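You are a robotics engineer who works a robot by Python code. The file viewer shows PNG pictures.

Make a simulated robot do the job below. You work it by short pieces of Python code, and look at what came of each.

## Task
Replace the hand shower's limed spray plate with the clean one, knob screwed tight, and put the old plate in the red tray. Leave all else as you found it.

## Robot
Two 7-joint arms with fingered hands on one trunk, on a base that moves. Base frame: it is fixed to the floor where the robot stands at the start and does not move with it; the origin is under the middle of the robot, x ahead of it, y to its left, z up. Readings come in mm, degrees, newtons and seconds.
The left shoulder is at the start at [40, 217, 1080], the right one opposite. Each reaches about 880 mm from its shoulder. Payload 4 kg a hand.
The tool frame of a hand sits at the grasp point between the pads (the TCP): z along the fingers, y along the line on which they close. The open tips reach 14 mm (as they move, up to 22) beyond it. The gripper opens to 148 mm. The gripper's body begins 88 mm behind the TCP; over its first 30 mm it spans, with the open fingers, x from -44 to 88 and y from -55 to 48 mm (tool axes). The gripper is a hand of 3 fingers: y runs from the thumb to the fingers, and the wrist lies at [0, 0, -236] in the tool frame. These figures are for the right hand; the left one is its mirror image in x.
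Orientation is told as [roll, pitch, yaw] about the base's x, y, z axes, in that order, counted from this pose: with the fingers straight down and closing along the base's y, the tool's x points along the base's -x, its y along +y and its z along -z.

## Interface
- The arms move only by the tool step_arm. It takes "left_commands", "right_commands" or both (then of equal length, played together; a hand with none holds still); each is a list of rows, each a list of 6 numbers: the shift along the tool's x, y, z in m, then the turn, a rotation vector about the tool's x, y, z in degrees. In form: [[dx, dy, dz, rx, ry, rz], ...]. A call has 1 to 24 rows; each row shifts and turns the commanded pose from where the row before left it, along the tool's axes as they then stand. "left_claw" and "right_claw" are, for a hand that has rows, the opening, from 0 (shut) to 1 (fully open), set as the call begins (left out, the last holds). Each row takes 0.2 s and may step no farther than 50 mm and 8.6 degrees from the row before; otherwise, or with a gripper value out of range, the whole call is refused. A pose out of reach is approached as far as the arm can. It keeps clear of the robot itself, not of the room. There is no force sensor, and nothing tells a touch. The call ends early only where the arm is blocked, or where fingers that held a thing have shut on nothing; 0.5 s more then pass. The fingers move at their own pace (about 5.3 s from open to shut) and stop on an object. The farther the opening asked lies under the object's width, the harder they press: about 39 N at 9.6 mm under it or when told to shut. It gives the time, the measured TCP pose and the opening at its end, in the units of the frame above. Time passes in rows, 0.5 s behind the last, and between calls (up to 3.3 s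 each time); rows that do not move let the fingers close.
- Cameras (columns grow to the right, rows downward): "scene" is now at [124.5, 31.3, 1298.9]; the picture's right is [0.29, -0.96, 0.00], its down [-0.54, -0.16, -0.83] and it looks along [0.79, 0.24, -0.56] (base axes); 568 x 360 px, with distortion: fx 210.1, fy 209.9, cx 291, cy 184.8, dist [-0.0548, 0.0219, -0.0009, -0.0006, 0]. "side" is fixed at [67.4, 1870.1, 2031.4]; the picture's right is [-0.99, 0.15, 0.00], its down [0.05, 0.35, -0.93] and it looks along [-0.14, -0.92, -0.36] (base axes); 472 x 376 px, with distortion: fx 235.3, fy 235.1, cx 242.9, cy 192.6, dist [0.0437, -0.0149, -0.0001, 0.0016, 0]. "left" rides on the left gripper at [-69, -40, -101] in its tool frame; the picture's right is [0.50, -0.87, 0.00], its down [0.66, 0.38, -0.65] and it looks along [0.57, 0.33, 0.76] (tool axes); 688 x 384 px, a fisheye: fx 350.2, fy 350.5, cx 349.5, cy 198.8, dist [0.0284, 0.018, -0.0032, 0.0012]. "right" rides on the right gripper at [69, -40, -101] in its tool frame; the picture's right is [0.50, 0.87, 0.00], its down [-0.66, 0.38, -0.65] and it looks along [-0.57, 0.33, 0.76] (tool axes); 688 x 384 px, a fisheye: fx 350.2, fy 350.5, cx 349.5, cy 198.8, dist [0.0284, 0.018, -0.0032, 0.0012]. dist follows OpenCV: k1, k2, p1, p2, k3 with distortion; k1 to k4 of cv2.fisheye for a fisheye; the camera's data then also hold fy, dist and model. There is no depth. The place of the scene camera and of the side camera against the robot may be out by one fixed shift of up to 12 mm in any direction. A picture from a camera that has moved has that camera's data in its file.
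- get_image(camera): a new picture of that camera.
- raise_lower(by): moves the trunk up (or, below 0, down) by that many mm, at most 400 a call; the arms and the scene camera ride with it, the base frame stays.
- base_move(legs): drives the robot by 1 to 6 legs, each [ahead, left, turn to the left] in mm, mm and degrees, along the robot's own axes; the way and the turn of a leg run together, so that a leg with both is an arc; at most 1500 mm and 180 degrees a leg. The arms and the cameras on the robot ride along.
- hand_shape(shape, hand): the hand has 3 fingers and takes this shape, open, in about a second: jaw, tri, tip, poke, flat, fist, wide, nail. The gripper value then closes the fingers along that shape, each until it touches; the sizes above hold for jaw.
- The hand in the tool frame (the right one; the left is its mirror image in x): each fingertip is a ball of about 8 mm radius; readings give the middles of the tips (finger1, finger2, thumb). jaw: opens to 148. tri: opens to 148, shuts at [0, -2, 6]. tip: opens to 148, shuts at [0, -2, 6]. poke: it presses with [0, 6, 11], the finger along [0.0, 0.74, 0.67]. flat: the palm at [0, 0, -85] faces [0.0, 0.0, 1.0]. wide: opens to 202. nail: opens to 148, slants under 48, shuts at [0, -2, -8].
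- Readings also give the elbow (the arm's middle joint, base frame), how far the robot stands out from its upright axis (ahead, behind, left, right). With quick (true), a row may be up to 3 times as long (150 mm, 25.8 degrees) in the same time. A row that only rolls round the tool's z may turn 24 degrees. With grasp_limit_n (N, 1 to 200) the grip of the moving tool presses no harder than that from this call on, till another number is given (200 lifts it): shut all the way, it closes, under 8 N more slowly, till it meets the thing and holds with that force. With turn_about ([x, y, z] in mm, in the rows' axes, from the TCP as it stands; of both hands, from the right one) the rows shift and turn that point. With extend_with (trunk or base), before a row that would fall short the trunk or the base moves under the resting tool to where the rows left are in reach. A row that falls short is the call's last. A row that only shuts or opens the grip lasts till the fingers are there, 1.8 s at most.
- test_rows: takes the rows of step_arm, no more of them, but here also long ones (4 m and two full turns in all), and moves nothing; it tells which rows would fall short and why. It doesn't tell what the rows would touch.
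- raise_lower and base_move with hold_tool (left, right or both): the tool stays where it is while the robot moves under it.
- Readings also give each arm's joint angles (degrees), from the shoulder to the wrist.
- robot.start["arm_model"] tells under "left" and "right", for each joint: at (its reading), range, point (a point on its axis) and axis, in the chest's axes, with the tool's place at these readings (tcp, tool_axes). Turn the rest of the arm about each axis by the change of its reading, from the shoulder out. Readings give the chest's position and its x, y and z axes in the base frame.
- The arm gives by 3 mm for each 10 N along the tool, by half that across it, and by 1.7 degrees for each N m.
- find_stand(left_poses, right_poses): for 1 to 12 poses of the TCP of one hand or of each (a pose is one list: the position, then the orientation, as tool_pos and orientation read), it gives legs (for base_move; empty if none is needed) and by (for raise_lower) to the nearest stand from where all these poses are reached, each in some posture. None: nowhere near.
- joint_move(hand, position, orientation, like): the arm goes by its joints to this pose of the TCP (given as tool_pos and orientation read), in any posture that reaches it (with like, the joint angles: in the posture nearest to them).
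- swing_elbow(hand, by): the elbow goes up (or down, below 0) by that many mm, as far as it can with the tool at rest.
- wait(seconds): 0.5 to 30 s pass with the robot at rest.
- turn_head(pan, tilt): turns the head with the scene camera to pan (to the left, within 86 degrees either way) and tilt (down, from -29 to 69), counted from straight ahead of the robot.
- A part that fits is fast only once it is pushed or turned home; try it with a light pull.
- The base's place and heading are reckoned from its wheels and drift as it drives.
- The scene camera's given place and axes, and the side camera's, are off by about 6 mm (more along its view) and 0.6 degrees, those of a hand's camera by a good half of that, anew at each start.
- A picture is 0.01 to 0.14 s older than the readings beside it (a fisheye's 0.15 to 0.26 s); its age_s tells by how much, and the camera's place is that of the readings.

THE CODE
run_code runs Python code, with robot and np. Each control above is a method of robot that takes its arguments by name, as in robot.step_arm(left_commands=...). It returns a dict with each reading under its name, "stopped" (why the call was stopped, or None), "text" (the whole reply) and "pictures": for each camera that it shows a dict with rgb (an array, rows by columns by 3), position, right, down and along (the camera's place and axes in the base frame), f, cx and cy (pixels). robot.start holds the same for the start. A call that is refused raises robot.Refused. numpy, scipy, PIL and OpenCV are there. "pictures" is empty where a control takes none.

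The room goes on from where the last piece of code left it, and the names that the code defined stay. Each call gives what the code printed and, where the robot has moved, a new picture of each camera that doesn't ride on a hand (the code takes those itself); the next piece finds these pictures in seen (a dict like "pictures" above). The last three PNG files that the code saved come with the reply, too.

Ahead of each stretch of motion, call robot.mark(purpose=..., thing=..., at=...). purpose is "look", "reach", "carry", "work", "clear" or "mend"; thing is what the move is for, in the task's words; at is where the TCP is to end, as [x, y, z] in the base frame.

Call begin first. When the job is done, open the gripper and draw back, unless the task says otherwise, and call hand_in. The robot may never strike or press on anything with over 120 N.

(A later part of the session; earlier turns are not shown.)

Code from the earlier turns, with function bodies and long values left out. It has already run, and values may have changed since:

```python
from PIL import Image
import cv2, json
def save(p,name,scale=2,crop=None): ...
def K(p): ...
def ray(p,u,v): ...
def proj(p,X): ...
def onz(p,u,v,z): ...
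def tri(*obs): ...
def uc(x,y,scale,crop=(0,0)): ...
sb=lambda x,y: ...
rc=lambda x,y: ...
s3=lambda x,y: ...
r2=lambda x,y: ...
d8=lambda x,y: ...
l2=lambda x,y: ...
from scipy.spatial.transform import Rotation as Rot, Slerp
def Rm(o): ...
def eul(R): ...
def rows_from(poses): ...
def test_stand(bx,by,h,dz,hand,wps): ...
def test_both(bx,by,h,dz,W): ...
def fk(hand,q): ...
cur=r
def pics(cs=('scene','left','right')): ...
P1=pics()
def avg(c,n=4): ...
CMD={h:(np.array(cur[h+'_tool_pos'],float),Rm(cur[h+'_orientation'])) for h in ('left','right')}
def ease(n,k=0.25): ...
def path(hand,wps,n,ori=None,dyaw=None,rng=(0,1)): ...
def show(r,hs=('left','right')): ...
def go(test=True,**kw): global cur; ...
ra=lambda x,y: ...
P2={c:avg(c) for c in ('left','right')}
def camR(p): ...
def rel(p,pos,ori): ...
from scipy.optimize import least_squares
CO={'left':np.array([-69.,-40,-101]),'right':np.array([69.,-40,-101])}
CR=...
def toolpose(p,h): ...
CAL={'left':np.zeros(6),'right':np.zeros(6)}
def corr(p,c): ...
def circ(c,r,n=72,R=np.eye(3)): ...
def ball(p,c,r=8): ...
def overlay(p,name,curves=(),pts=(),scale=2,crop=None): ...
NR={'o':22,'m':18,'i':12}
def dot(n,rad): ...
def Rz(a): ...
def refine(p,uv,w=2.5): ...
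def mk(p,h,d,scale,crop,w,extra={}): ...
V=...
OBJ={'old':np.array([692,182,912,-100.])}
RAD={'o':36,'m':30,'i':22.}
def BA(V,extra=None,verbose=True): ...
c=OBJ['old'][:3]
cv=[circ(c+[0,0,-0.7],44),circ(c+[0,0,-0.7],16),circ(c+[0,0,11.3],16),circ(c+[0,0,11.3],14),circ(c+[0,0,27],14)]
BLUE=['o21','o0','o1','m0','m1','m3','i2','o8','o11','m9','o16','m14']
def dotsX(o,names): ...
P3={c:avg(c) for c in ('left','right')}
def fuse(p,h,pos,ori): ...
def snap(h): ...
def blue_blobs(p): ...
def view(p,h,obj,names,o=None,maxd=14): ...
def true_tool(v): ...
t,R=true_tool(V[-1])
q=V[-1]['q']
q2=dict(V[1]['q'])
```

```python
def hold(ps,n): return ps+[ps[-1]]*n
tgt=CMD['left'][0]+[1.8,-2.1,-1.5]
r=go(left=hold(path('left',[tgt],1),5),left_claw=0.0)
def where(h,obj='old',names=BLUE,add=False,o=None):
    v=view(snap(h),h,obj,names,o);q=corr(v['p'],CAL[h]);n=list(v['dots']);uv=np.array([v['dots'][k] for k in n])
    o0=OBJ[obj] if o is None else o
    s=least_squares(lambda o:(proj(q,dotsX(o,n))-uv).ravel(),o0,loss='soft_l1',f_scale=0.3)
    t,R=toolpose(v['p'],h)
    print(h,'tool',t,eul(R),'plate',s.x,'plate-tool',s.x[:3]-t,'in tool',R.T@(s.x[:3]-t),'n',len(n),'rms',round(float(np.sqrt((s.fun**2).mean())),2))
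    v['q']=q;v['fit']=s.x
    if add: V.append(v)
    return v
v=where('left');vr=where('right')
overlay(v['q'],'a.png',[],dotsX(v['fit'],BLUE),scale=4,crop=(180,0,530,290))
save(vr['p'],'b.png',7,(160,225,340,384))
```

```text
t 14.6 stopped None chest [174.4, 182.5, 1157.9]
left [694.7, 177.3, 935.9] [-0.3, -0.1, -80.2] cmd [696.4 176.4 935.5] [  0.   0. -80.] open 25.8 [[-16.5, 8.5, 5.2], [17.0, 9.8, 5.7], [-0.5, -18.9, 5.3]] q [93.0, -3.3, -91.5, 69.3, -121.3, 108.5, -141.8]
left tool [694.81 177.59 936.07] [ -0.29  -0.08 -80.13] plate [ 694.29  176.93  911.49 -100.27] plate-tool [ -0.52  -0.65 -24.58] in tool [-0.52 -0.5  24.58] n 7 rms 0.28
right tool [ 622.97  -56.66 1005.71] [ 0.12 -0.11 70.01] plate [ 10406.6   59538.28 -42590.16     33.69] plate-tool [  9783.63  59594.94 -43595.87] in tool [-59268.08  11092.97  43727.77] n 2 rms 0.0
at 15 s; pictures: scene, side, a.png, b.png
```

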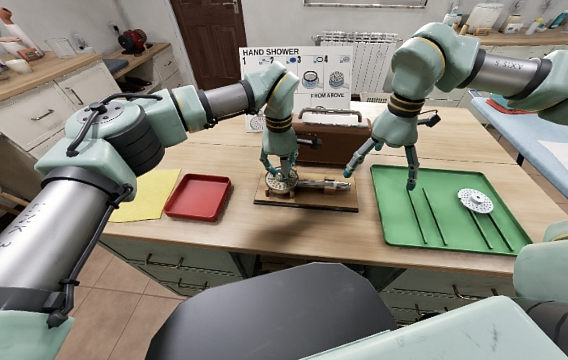

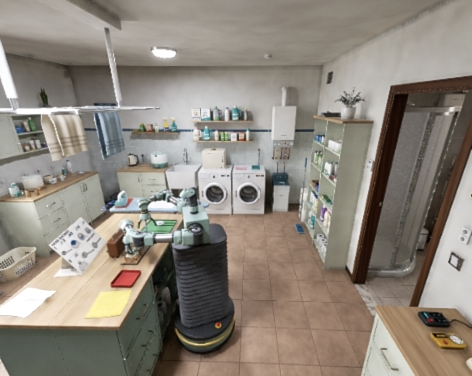

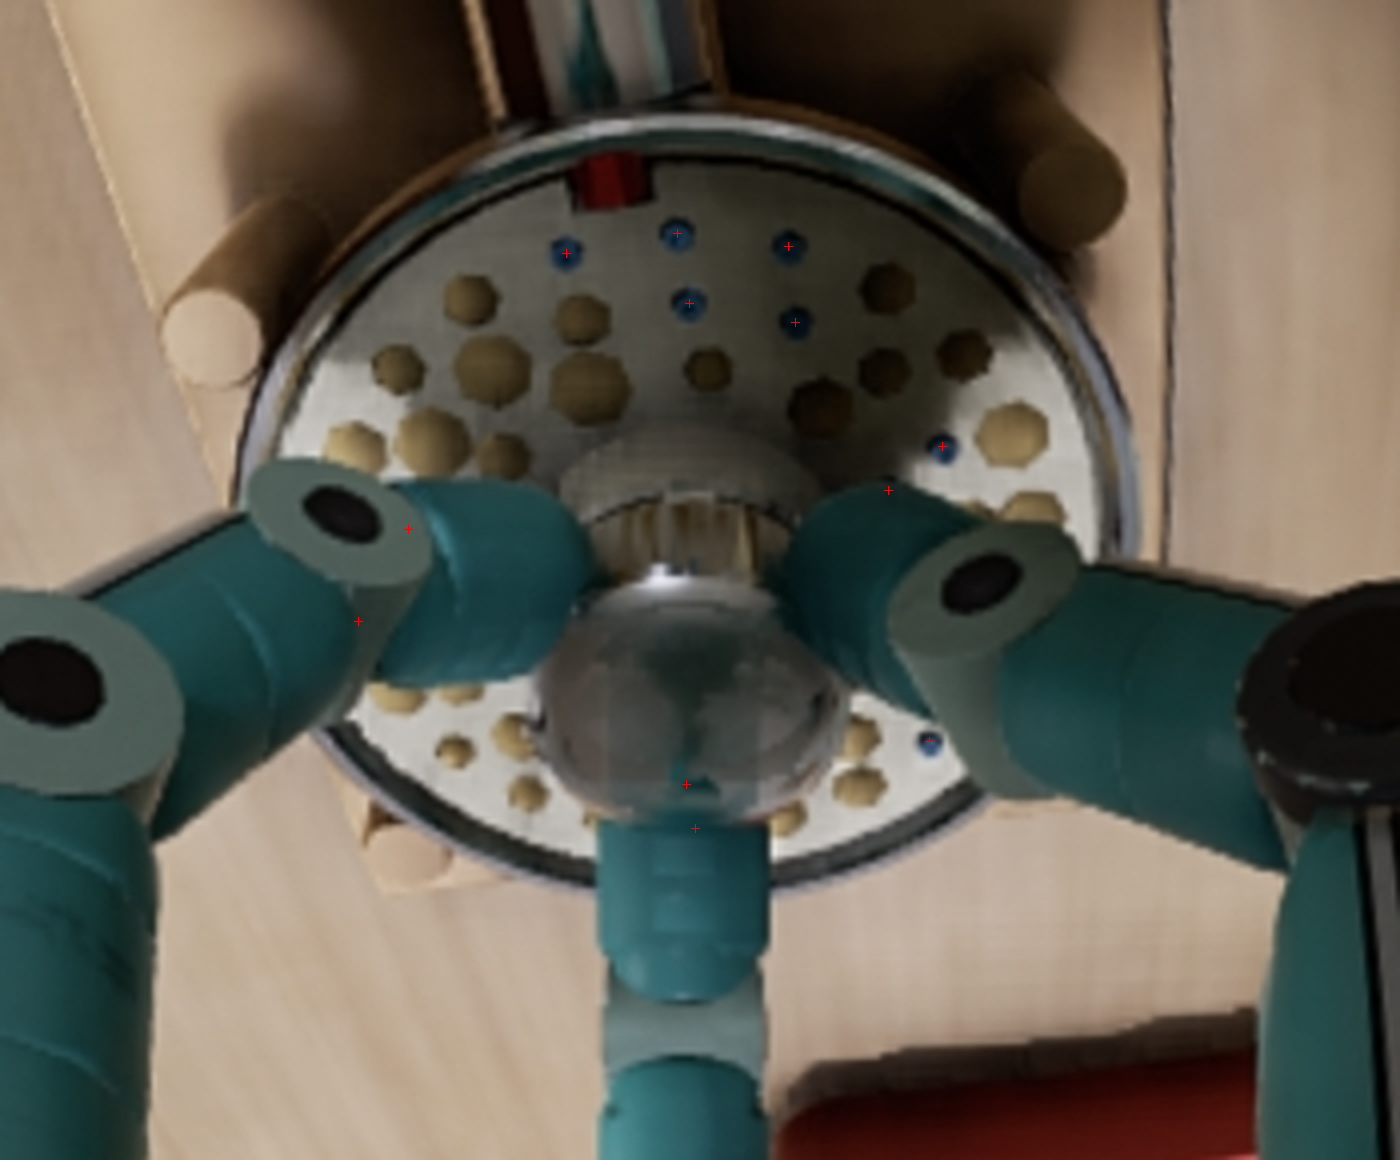

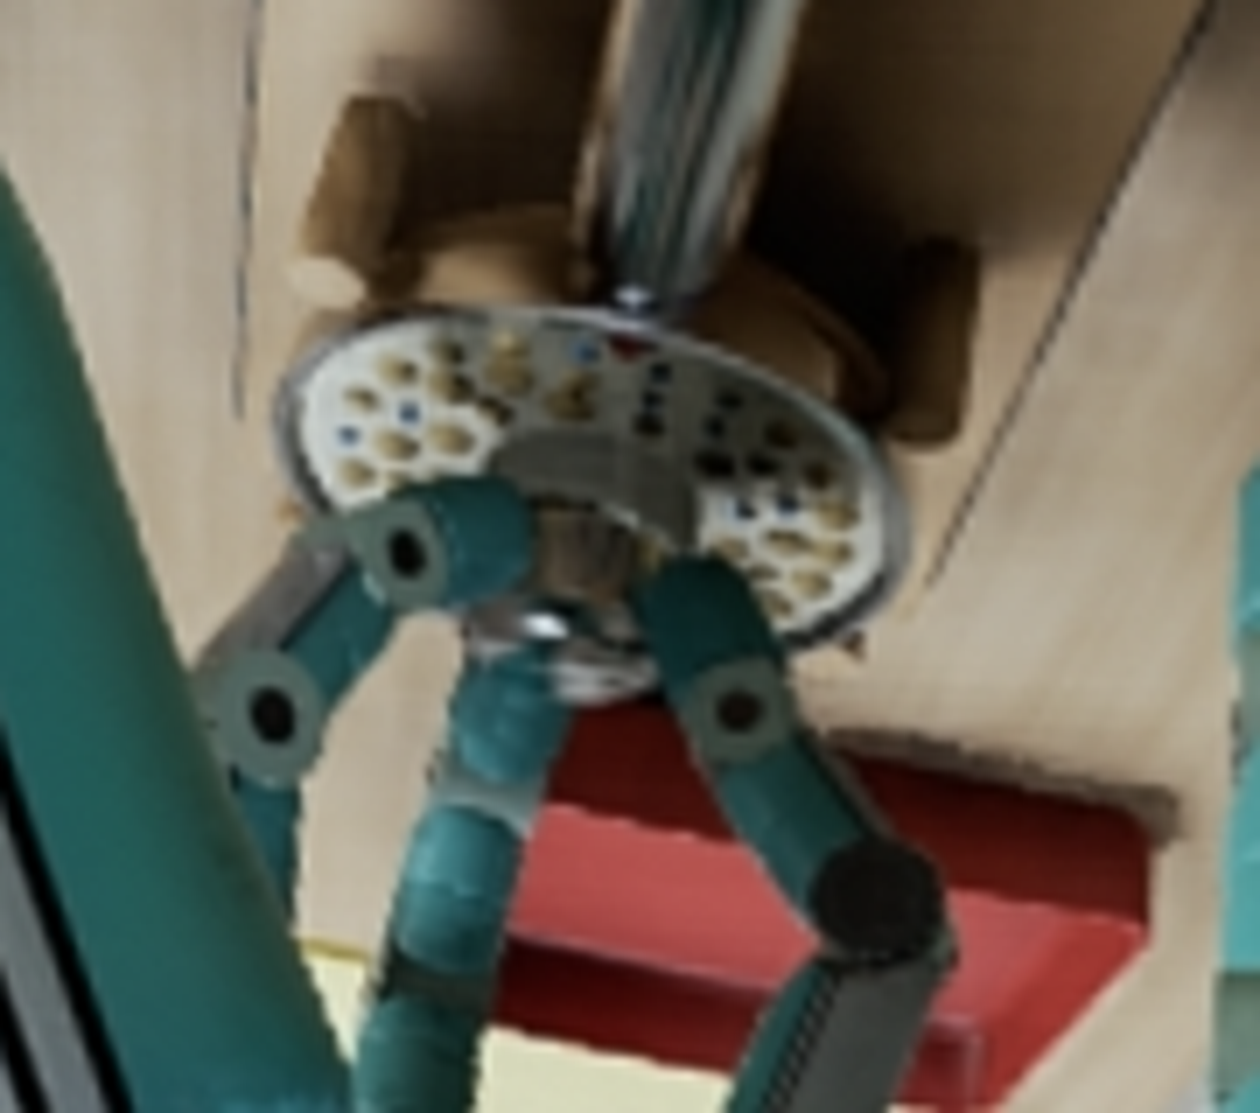

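```python
def roll(h,deg,n,dz=0,k=0.2,pre=0,post=0,**kw):
    """deg>0: anticlockwise seen from above"""
    global cur
    s=np.diff(np.r_[0,ease(n,k)]);rows=[[0]*6]*pre+[[0,0,float(-dz*x/1000),0,0,float(-deg*x)] for x in s]+[[0]*6]*post
    t=robot.test_rows(**{h+'_commands':rows})['text']
    if 'every row is in reach' not in t: print(t); raise RuntimeError('reach')
    cur=robot.step_arm(**{h+'_commands':rows},**kw)
    p,R=CMD[h];CMD[h]=(p+R@[0,0,-dz],R@Rz(-deg));show(cur,[h]);return cur
G0=v;G0r=vr
robot.mark(purpose='work',thing='knob (unscrew)',at=[694.5,177.5,936])
r=roll('left',80,8)
v=where('left',add=True);pr=snap('right')
overlay(v['q'],'a.png',[],dotsX(v['fit'],BLUE),scale=4,crop=(180,0,530,290))
save(pr,'b.png',7,(160,225,340,384))
```

```text
t 16.9 stopped None chest [174.6, 182.8, 1157.7]
left [694.7, 178.6, 936.5] [0.0, 0.3, -0.3] cmd [696.4 176.4 935.5] [ 0.  0. -0.] open 26.1 [[-16.5, 9.9, 5.1], [17.0, 9.8, 5.7], [-0.4, -17.9, 5.1]] q [88.2, -3.6, -83.3, 69.4, -133.7, 117.8, -66.8]
left tool [694.25 179.13 936.69] [ 0.01  0.34 -0.28] plate [694.58 178.94 911.86 -99.53] plate-tool [  0.33  -0.2  -24.83] in tool [-0.48 -0.2  24.83] n 6 rms 0.39
at 17 s; pictures: scene, side, a.png, b.png
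```

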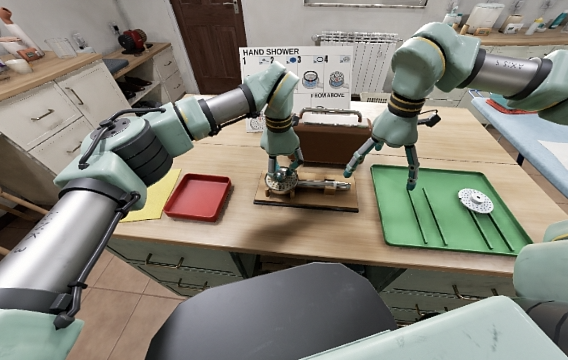

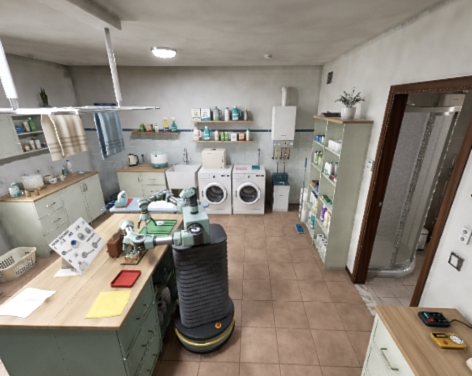

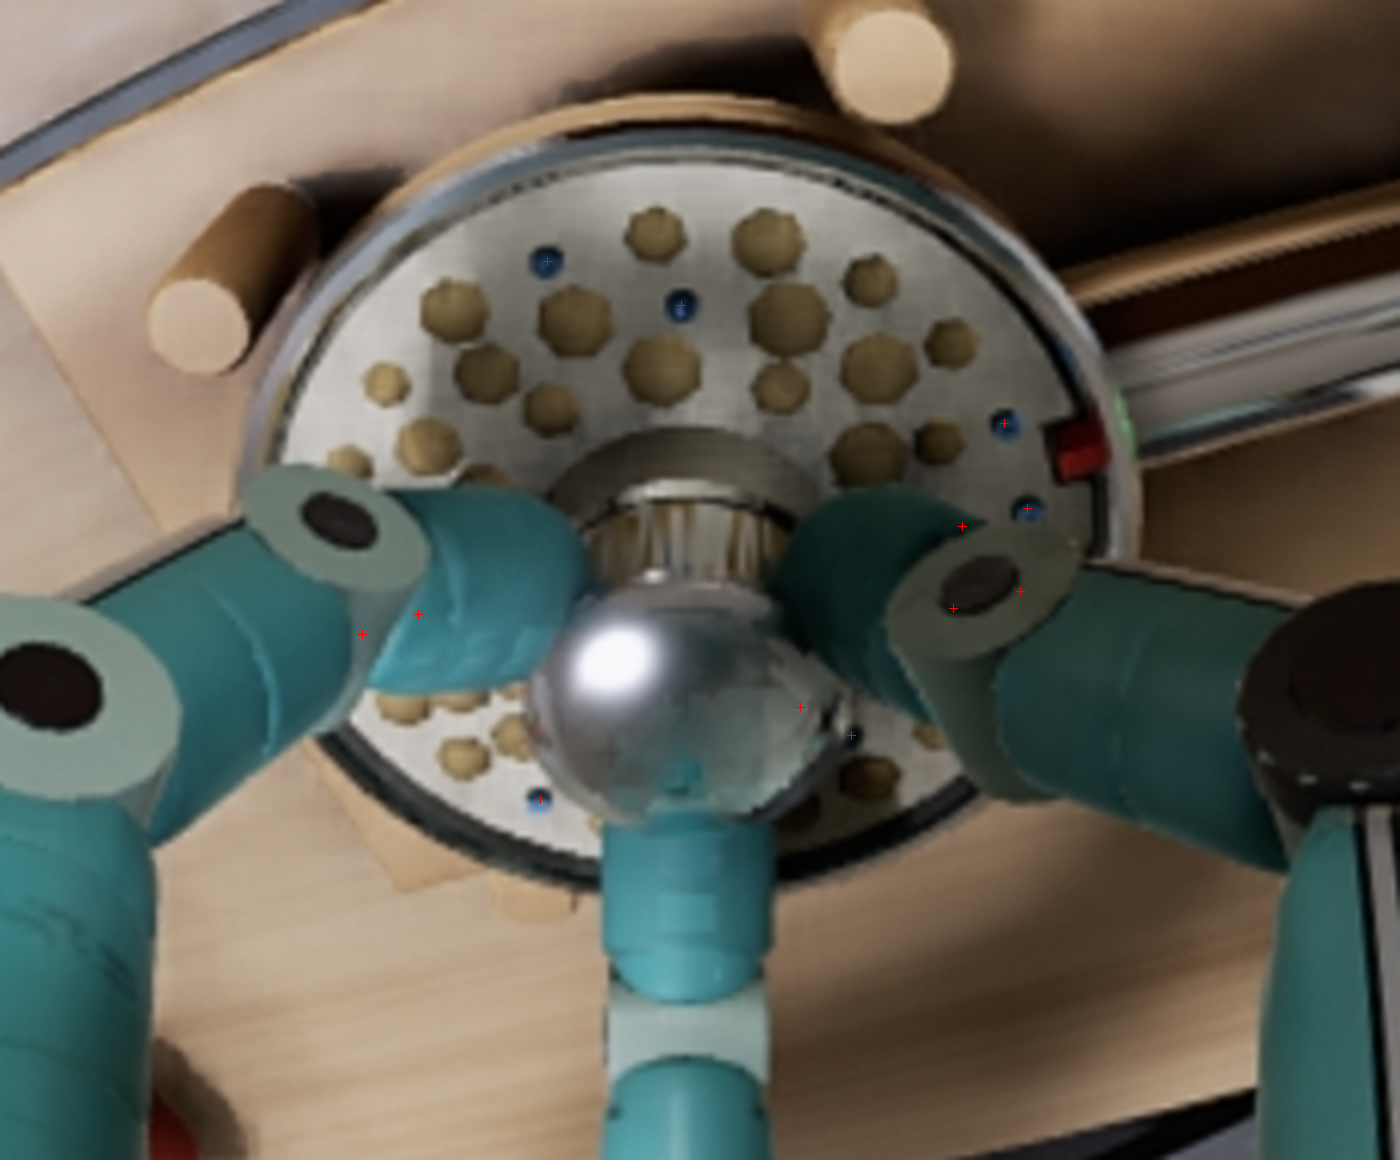

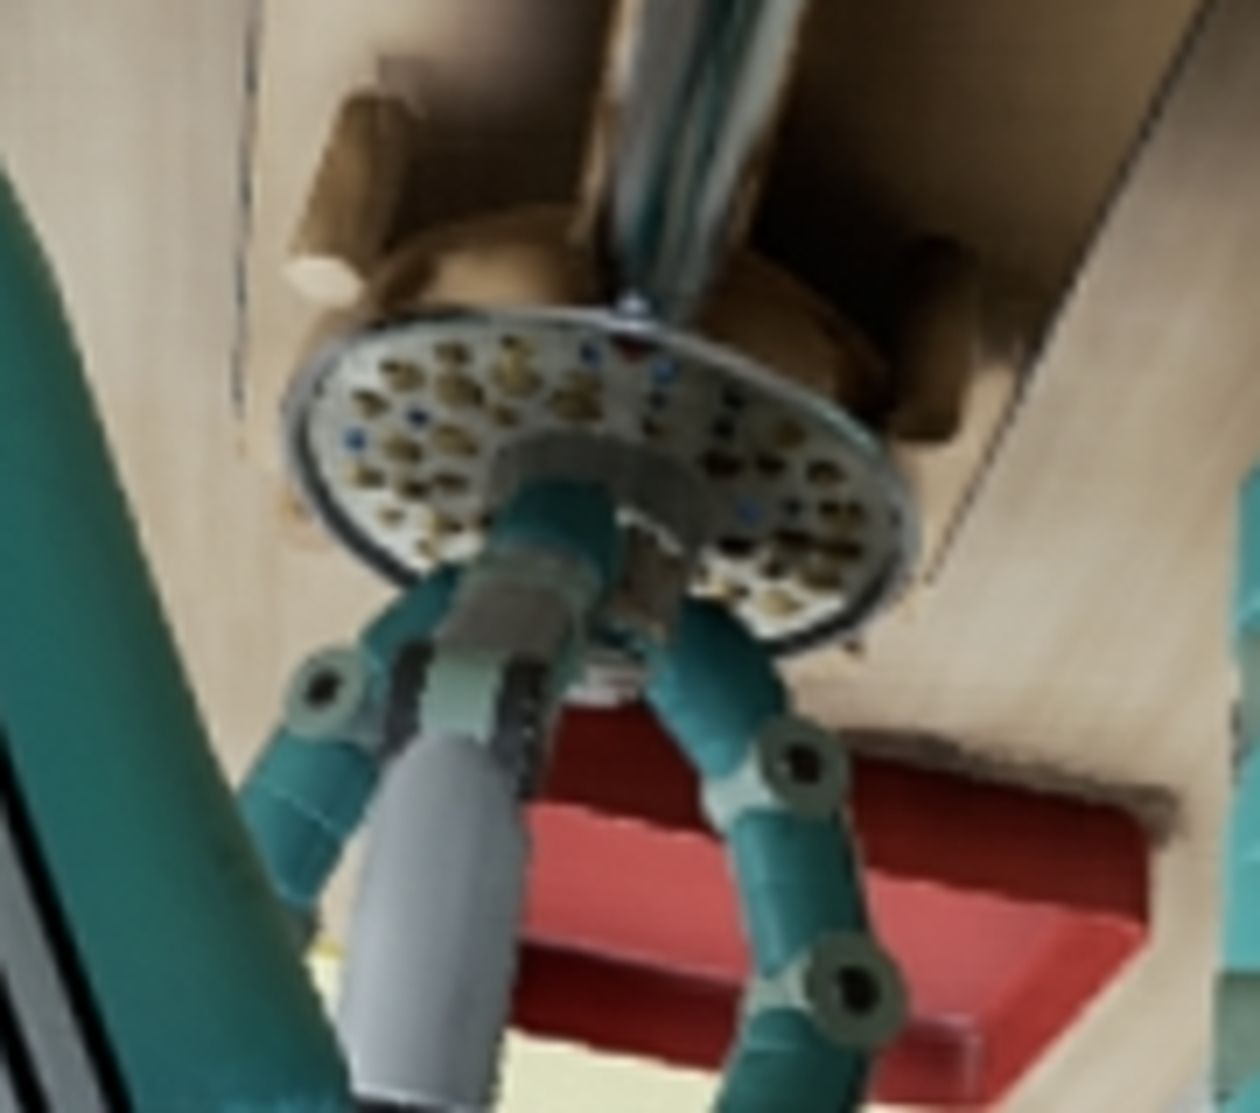

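```python
G1=v
r=roll('left',230,13,dz=1.5)
v=where('left',add=True);pr=snap('right');G2=v
overlay(v['q'],'a.png',[],dotsX(v['fit'],BLUE),scale=4,crop=(180,0,530,290))
save(pr,'b.png',7,(160,225,340,384))
def strip(ps,name,crop,scale):
    ims=[Image.fromarray(p['rgb']).crop(crop) for p in ps];w,h=ims[0].size
    o=Image.new('RGB',(w*scale*len(ims),h*scale))
    for i,m in enumerate(ims): o.paste(m.resize((w*scale,h*scale),Image.LANCZOS),(i*w*scale,0))
    o.save(name)
strip([G0['p'],G1['p'],G2['p']],'c.png',(310,95,395,215),6)
```

```text
t 20.1 stopped None chest [174.1, 183.1, 1156.1]
left [695.1, 178.4, 936.7] [-0.2, -0.2, -130.3] cmd [696.4 176.4 937. ] [   0.    0. -130.] open 27.1 [[-16.2, 9.1, 5.6], [17.0, 9.8, 5.7], [0.3, -19.4, 3.9]] q [83.4, -4.5, -74.6, 69.4, -147.8, 128.0, 156.2]
left tool [694.57 178.14 936.75] [  -0.15   -0.16 -130.27] plate [693.83 178.05 911.2  -99.51] plate-tool [ -0.74  -0.09 -25.55] in tool [-0.48 -0.44 25.56] n 12 rms 0.71
at 20 s; pictures: scene, side, a.png, b.png, c.png
```

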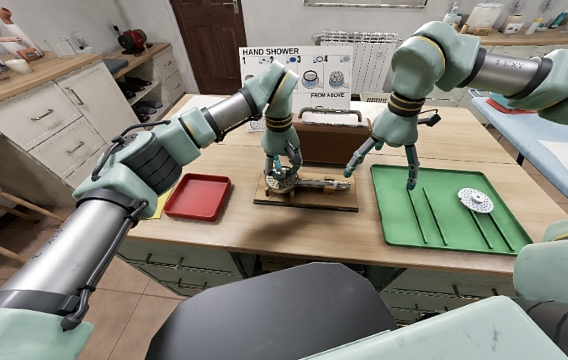

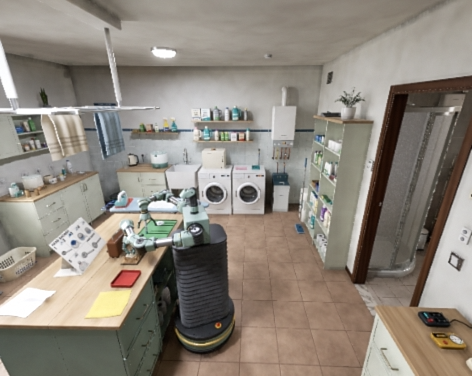

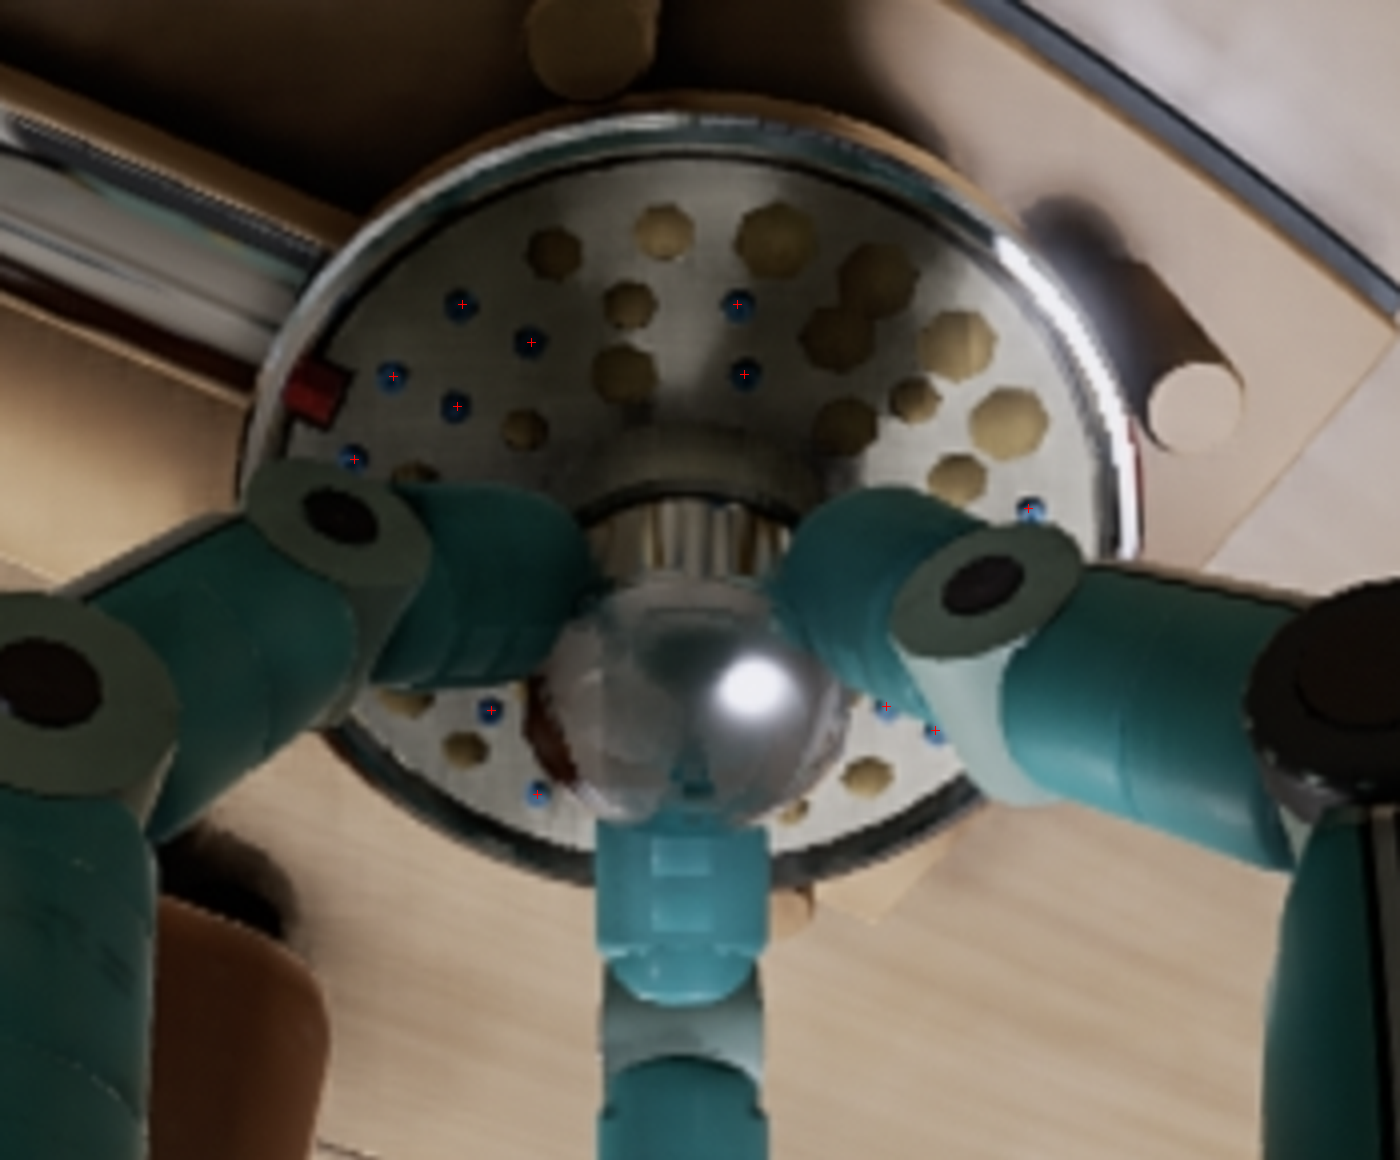

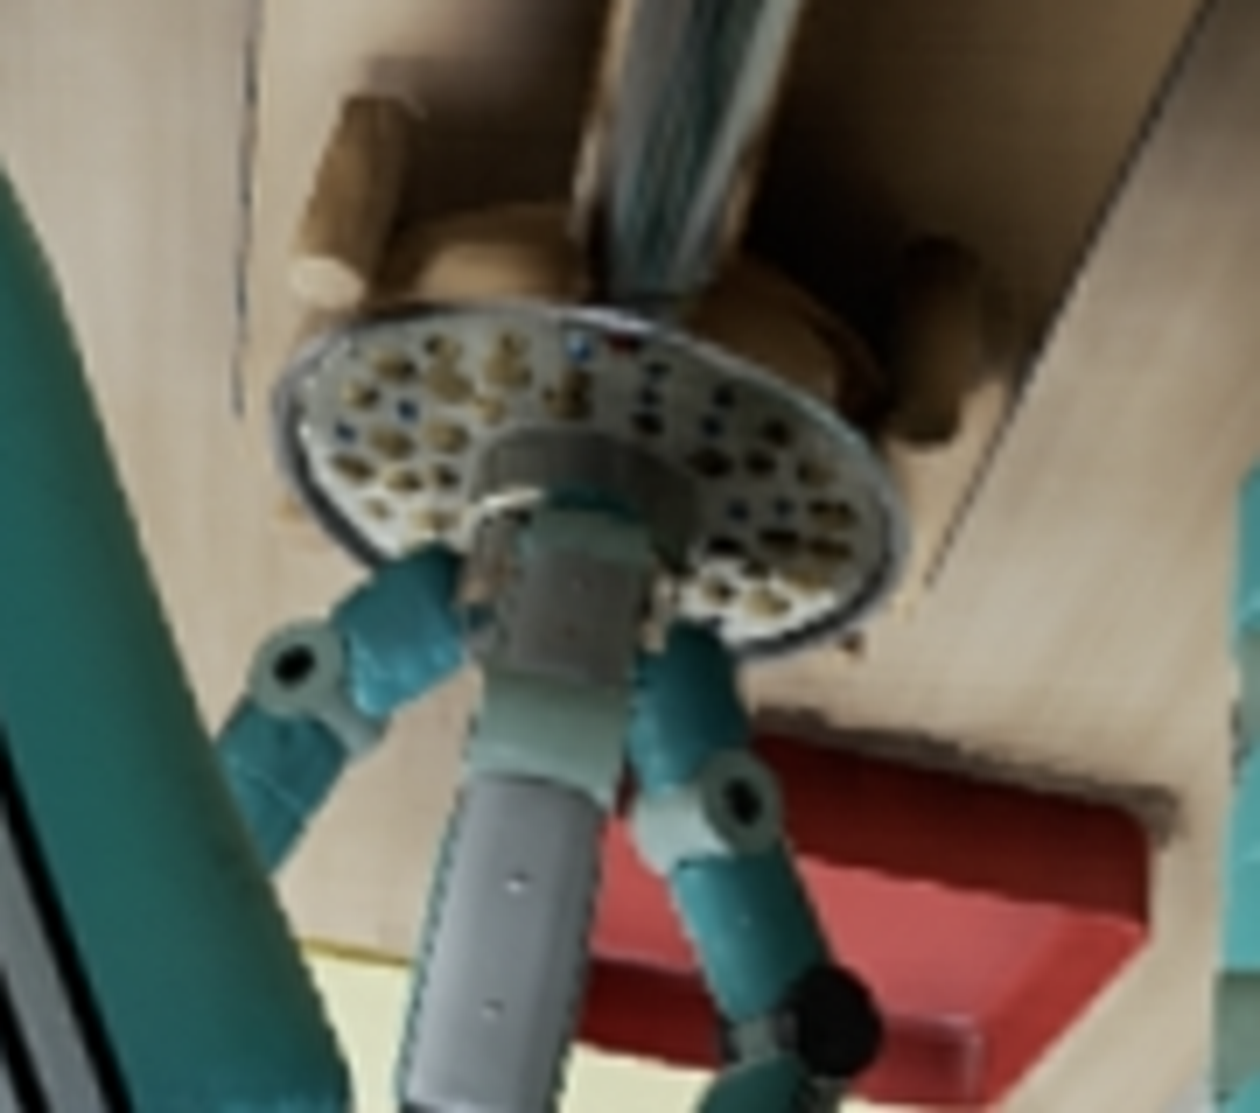

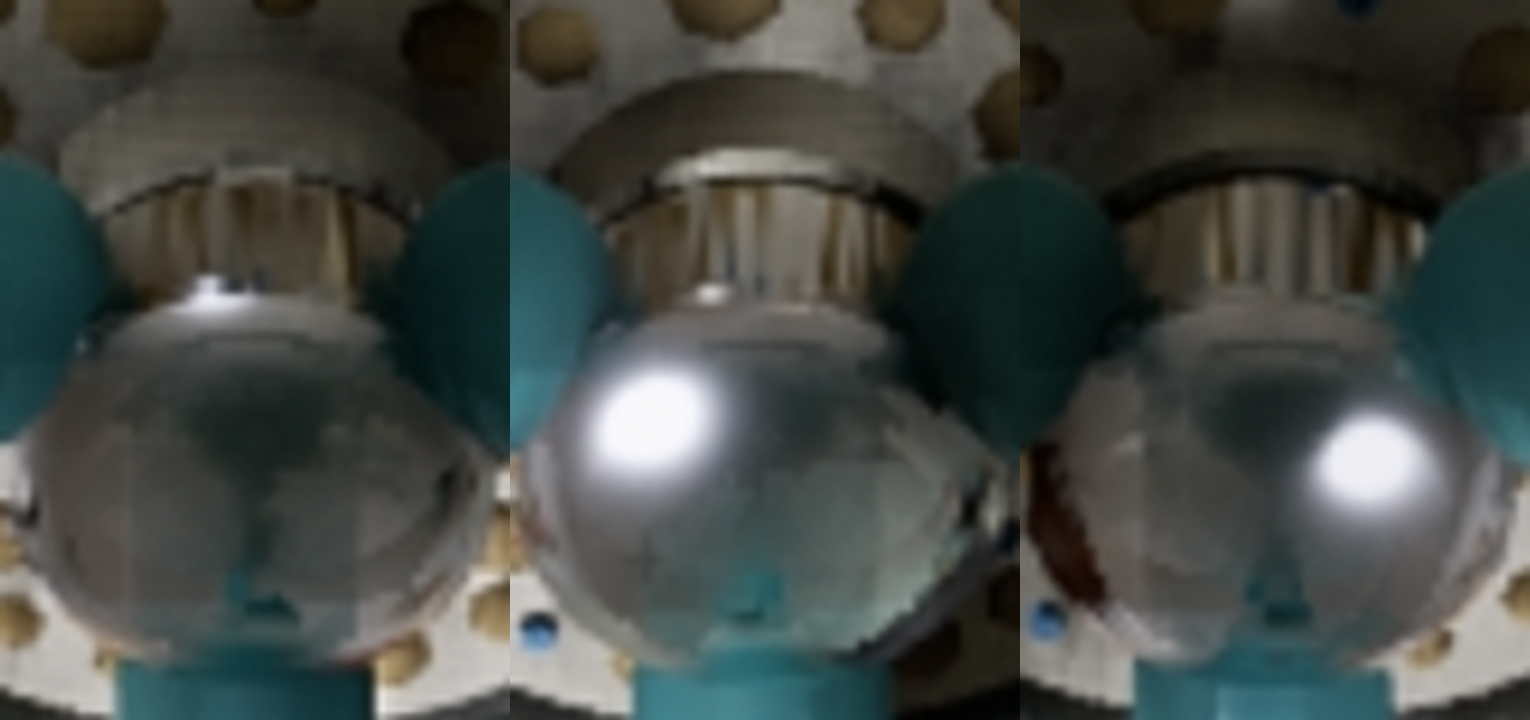

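```python
r=roll('left',-315,17,dz=0,k=0.15,pre=3,left_claw=42/148)
v=where('left',add=True)
BA(V)
```

```text
t 25.6 stopped None chest [173.6, 183.0, 1156.7]
left [695.3, 178.2, 937.2] [-0.1, 0.1, -84.9] cmd [696.4 176.4 937. ] [  0.   0. -85.] open 41.6 [[-25.6, 14.6, 5.9], [24.5, 14.2, 6.0], [0.2, -28.6, 6.0]] q [101.2, -4.6, -105.2, 69.5, -102.3, 94.7, -141.9]
left tool [695.61 178.49 937.59] [ -0.04   0.12 -84.93] plate [ 695.22  177.76  911.8  -101.3 ] plate-tool [ -0.39  -0.73 -25.79] in tool [-0.75 -0.43 25.79] n 8 rms 2.0
left 11 rms 0.2 [ 0.06 -0.06  0.07  0.06  0.09 -0.15]
right 10 rms 0.19 [-0.22 -0.12  0.07 -0.01  0.   -0.01]
right 12 rms 0.13 [ 0.11 -0.01 -0.08  0.01 -0.    0.01]
left 8 rms 0.47 [-0.76 -0.16  0.3   0.05  0.03 -0.07]
left 6 rms 0.43 [ 0.11  0.05  0.09  0.07 -0.13  0.72]
left 12 rms 0.64 [ 0.01  0.17 -0.27 -0.19 -0.18  0.58]
left 8 rms 1.93 [ 0.57  0.08 -0.21 -0.06  0.13 -0.83]
{'left': array([ 0.61,  1.51, -0.93, -0.37, -0.32, -0.1 ]), 'right': array([-1.67, -2.08, -0.35, -0.11,  0.03,  0.11])} {'left': array([0.68, 1.93, 2.27, 0.14, 0.2 , 0.21]), 'right': array([1.55, 2.14, 2.8 , 0.18, 0.21, 0.21])}
{'o': np.float64(36.765979107514134), 'm': np.float64(29.813564579820117), 'i': np.float64(22.81187930519068)} {'old': array([ 694.26,  178.49,  912.38, -100.46])} {'old': array([0.52, 0.53, 2.99, 0.24])} {'pa': array([729.39, 135.76, 910.66]), 'pb': array([646.46, 151.31, 910.82]), 'pc': array([659.78, 221.26, 910.65])}
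at 26 s; pictures: scene, side
```

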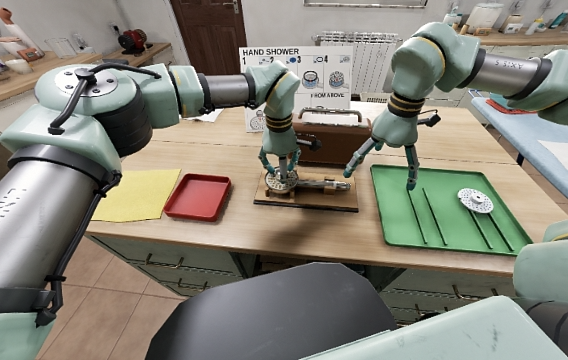

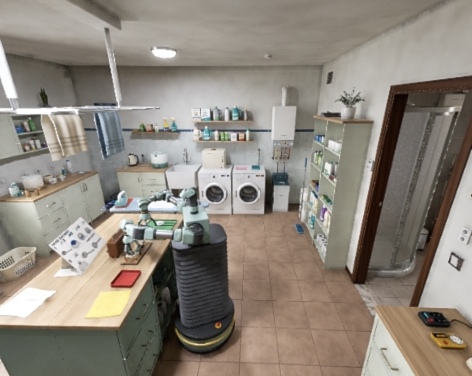

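```python
def refine_b(p,uv,w):
    f=p['rgb'].astype(float);g=(f[...,2]-f[...,0])/(f[...,2]+f[...,0]+20);u,v=uv
    for it in range(4):
        k=int(w+3);x0,y0=int(round(u)),int(round(v))
        if x0<k or y0<k or x0>=g.shape[1]-k or y0>=g.shape[0]-k: return None
        Y,X=np.mgrid[y0-k:y0+k+1,x0-k:x0+k+1];G=g[Y,X];rr=np.hypot(X-u,Y-v)
        ring=G[(rr>w)&(rr<w+1.2)];bg=np.median(ring);W=np.clip(G-bg,0,None)*(rr<=w)
        if W.max()<0.05: return None
        m=W.max();W=np.clip(W-0.2*m,0,0.4*m)
        u,v=(W*X).sum()/W.sum(),(W*Y).sum()/W.sum()
    if ring.max()-bg>0.45*m: return None
    return np.array([u,v])
def view(p,h,obj,names,o=None,maxd=14):
    q=corr(p,CAL[h]);o=OBJ[obj] if o is None else o;X=dotsX(o,names);uv=proj(q,X);B=blue_blobs(p)
    d=B[None]-uv[:,None];j=np.linalg.norm(d,axis=2).argmin(1);e=d[np.arange(len(uv)),j];ok=np.linalg.norm(e,axis=1)<maxd
    sh=np.median(e[ok],0);ok&=np.linalg.norm(e-sh,axis=1)<4
    D={n:refine_b(p,B[k],1.6*350/np.linalg.norm(x-q['position'])+1.3) for n,k,g,x in zip(names,j,ok,X) if g}
    return dict(p=p,h=h,obj=obj,dots={n:v for n,v in D.items() if v is not None},pts={},loose=1.5)
def fit6(v,o0=None,pr=True):
    h=v['h'];q=corr(v['p'],CAL[h]);n=list(v['dots']);uv=np.array([v['dots'][k] for k in n]);o0=OBJ[v['obj']] if o0 is None else o0
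    M=np.array([dot(k,RAD) for k in n])
    s=least_squares(lambda o:(proj(q,o[:3]+M@(Rot.from_rotvec([o[4],o[5],0],degrees=True).as_matrix()@Rz(o[3])).T)-uv).ravel(),np.r_[o0[:4],0,0],loss='soft_l1',f_scale=0.3)
    s4=least_squares(lambda o:(proj(q,dotsX(o,n))-uv).ravel(),o0[:4],loss='soft_l1',f_scale=0.3)
    t,R=toolpose(v['p'],h)
    if pr: print(len(n),'4dof',s4.x,R.T@(s4.x[:3]-t),round(float(np.sqrt((s4.fun**2).mean())),2),'6dof',s.x,R.T@(s.x[:3]-t),round(float(np.sqrt((s.fun**2).mean())),2))
    return s.x
for i,w in enumerate(V):
    if w['h']=='left':
        w['dots']=view(w['p'],'left','old',BLUE)['dots'];fit6(w)
G0['dots']=view(G0['p'],'left','old',BLUE)['dots'];fit6(G0)
overlay(v['q'],'a.png',[],dotsX(v['fit'],BLUE),scale=4,crop=(180,0,530,290))
pr=snap('right');save(pr,'b.png',7,(160,225,340,384))
strip([P3['right'],pr],'c.png',(215,270,275,330),12)
```

```text
12 4dof [ 694.53  178.53  913.49 -100.72] [ 0.85  8.46 89.92] 0.19 6dof [ 694.57  178.71  913.07 -100.73    0.57   -0.21] [ 1.01  8.56 90.34] 0.16
7 4dof [ 693.67  178.65  913.74 -100.72] [-2.    1.15 25.24] 0.08 6dof [ 693.69  178.78  913.35 -100.66    0.21    0.54] [-1.87  1.19 25.63] 0.06
6 4dof [694.4  178.51 913.45 -99.7 ] [-0.29 -0.63 23.25] 0.33 6dof [694.26 178.55 913.25 -99.76   0.57   0.29] [-0.15 -0.59 23.44] 0.23
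10 4dof [693.72 178.52 912.57 -99.77] [-0.2  -0.83 24.18] 0.14 6dof [693.62 178.5  912.7  -99.76  -0.05   0.39] [-0.27 -0.9  24.05] 0.1
6 4dof [ 694.79  178.23  912.68 -101.17] [-0.24 -0.82 24.91] 0.12 6dof [ 694.81  178.31  912.48 -101.14    0.16    0.11] [-0.16 -0.79 25.11] 0.11
7 4dof [ 693.91  177.12  912.78 -100.56] [-0.28 -0.85 23.29] 0.17 6dof [ 693.96  177.45  912.2  -100.46    0.74    0.04] [ 0.04 -0.73 23.87] 0.1
at 26 s; pictures: a.png, b.png, c.png
```

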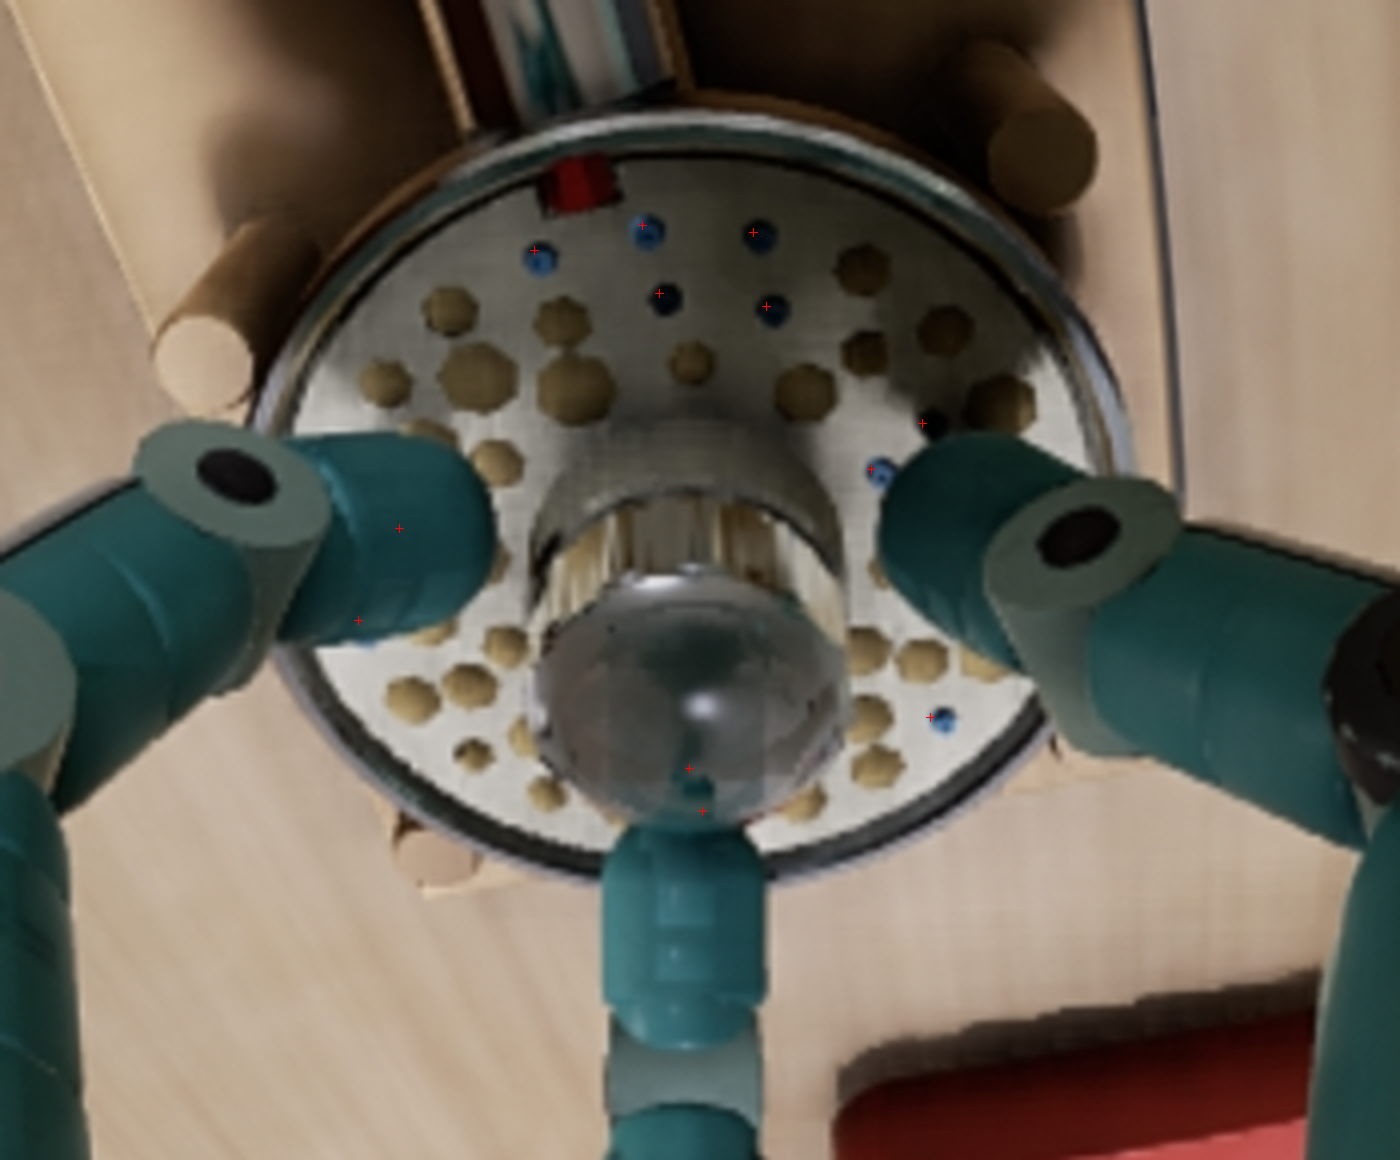

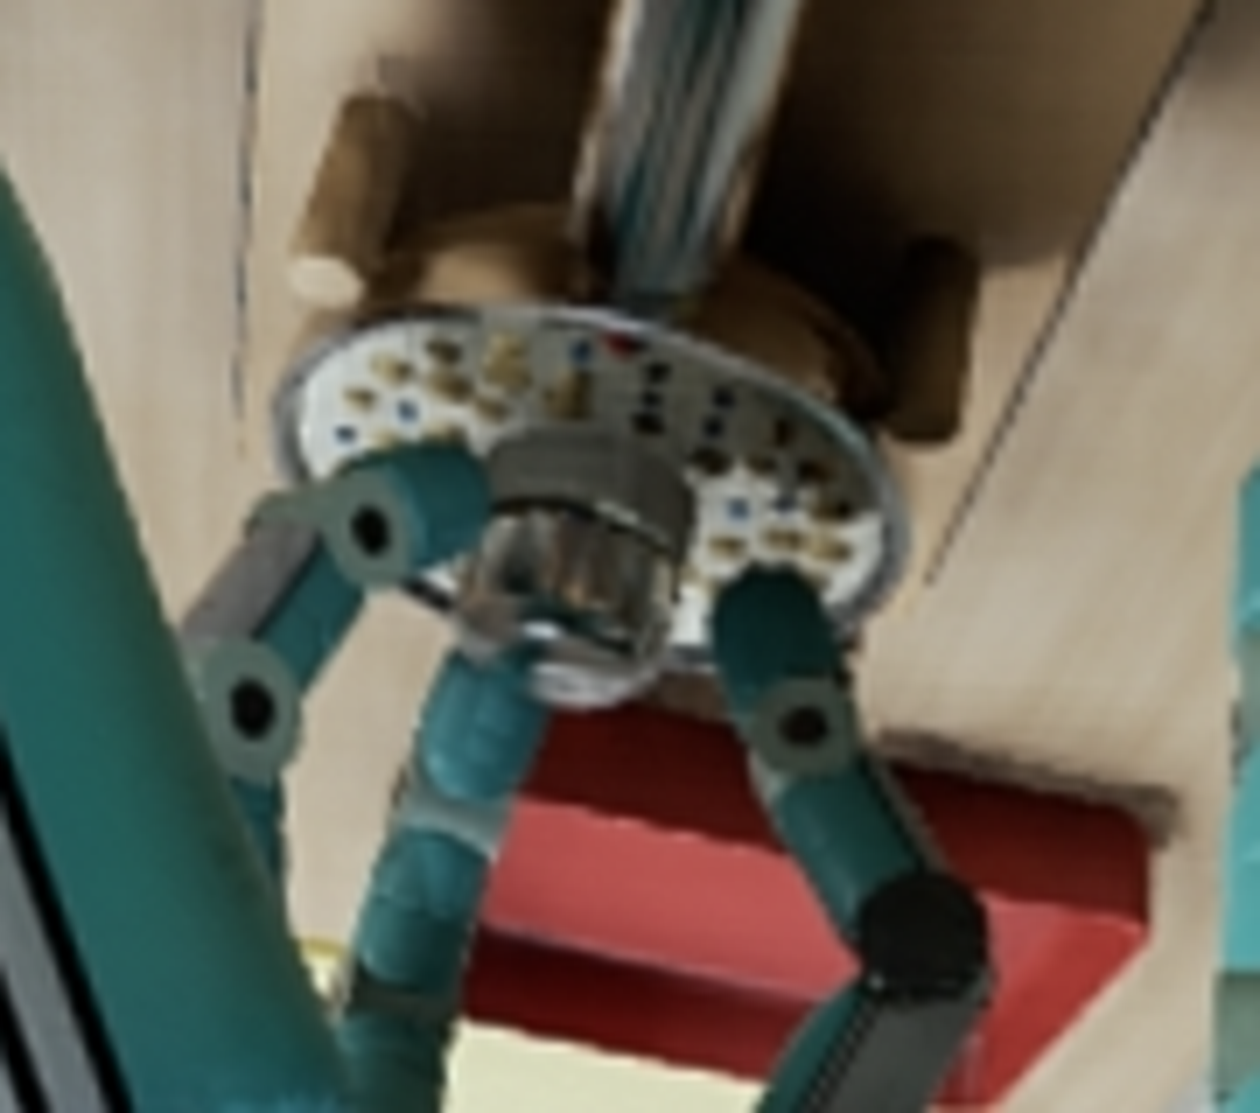

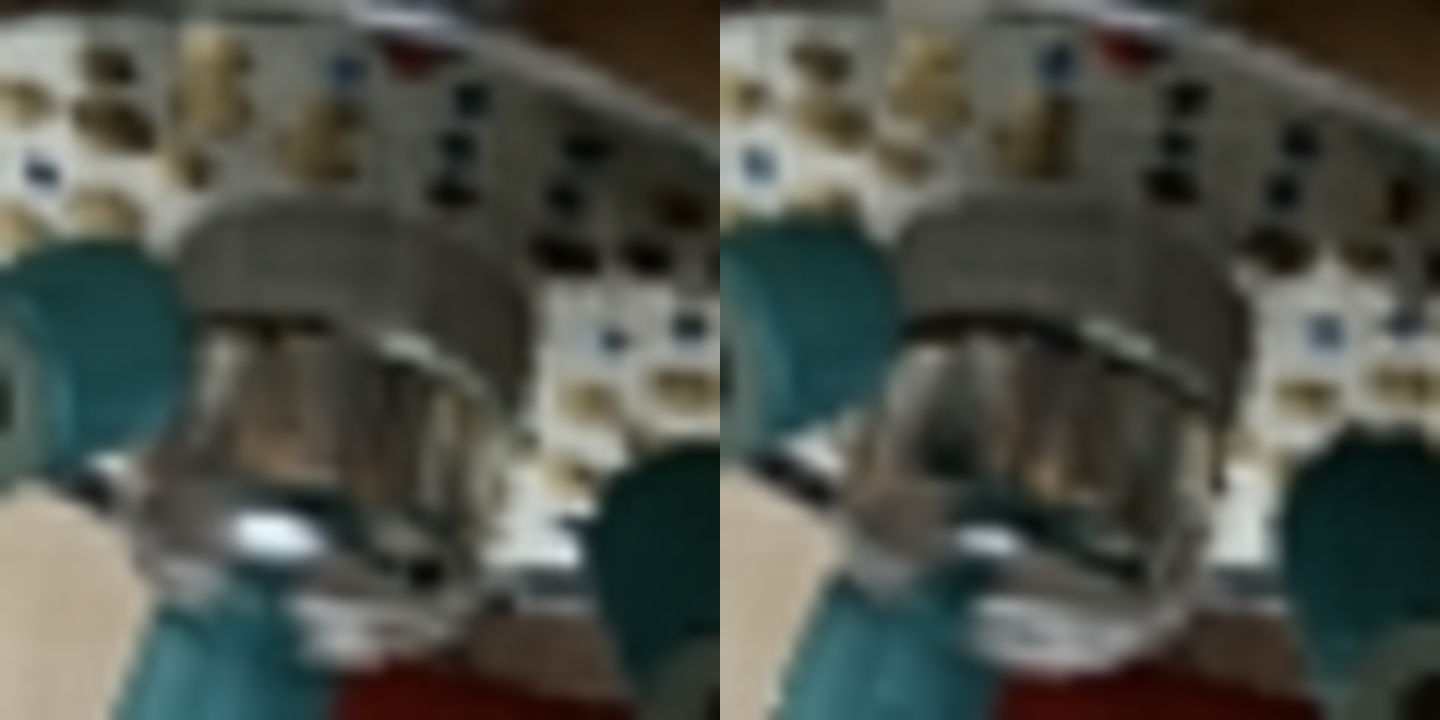

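```python
r=roll('left',315,17,dz=3.5,k=0.15,pre=3,left_claw=16/148)
def look(h='left',obj='old',names=BLUE,add=False,o=None):
    v=view(snap(h),h,obj,names,o);v['fit']=fit6(v,o);v['q']=corr(v['p'],CAL[h])
    if add: V.append(v)
    return v
v=look();G3=v
overlay(v['q'],'a.png',[],dotsX(v['fit'],BLUE),scale=4,crop=(180,0,530,290))
pr=snap('right');save(pr,'b.png',7,(160,225,340,384))
```

```text
t 30.7 stopped None chest [174.3, 181.9, 1157.8]
left [696.6, 178.6, 941.1] [-0.3, 0.0, -130.0] cmd [696.4 176.4 940.5] [   0.    0. -130.] open 29.3 [[-17.3, 10.0, 4.1], [17.1, 10.8, 4.9], [-0.4, -18.0, 4.2]] q [84.9, -4.2, -77.1, 69.3, -143.8, 125.3, 158.5]
9 4dof [ 695.42  179.54  916.56 -100.3 ] [-0.41 -0.62 24.15] 0.33 6dof [ 695.32  179.56  916.85 -100.      1.19    0.57] [-0.47 -0.71 23.87] 0.13
at 31 s; pictures: scene, side, a.png, b.png
```

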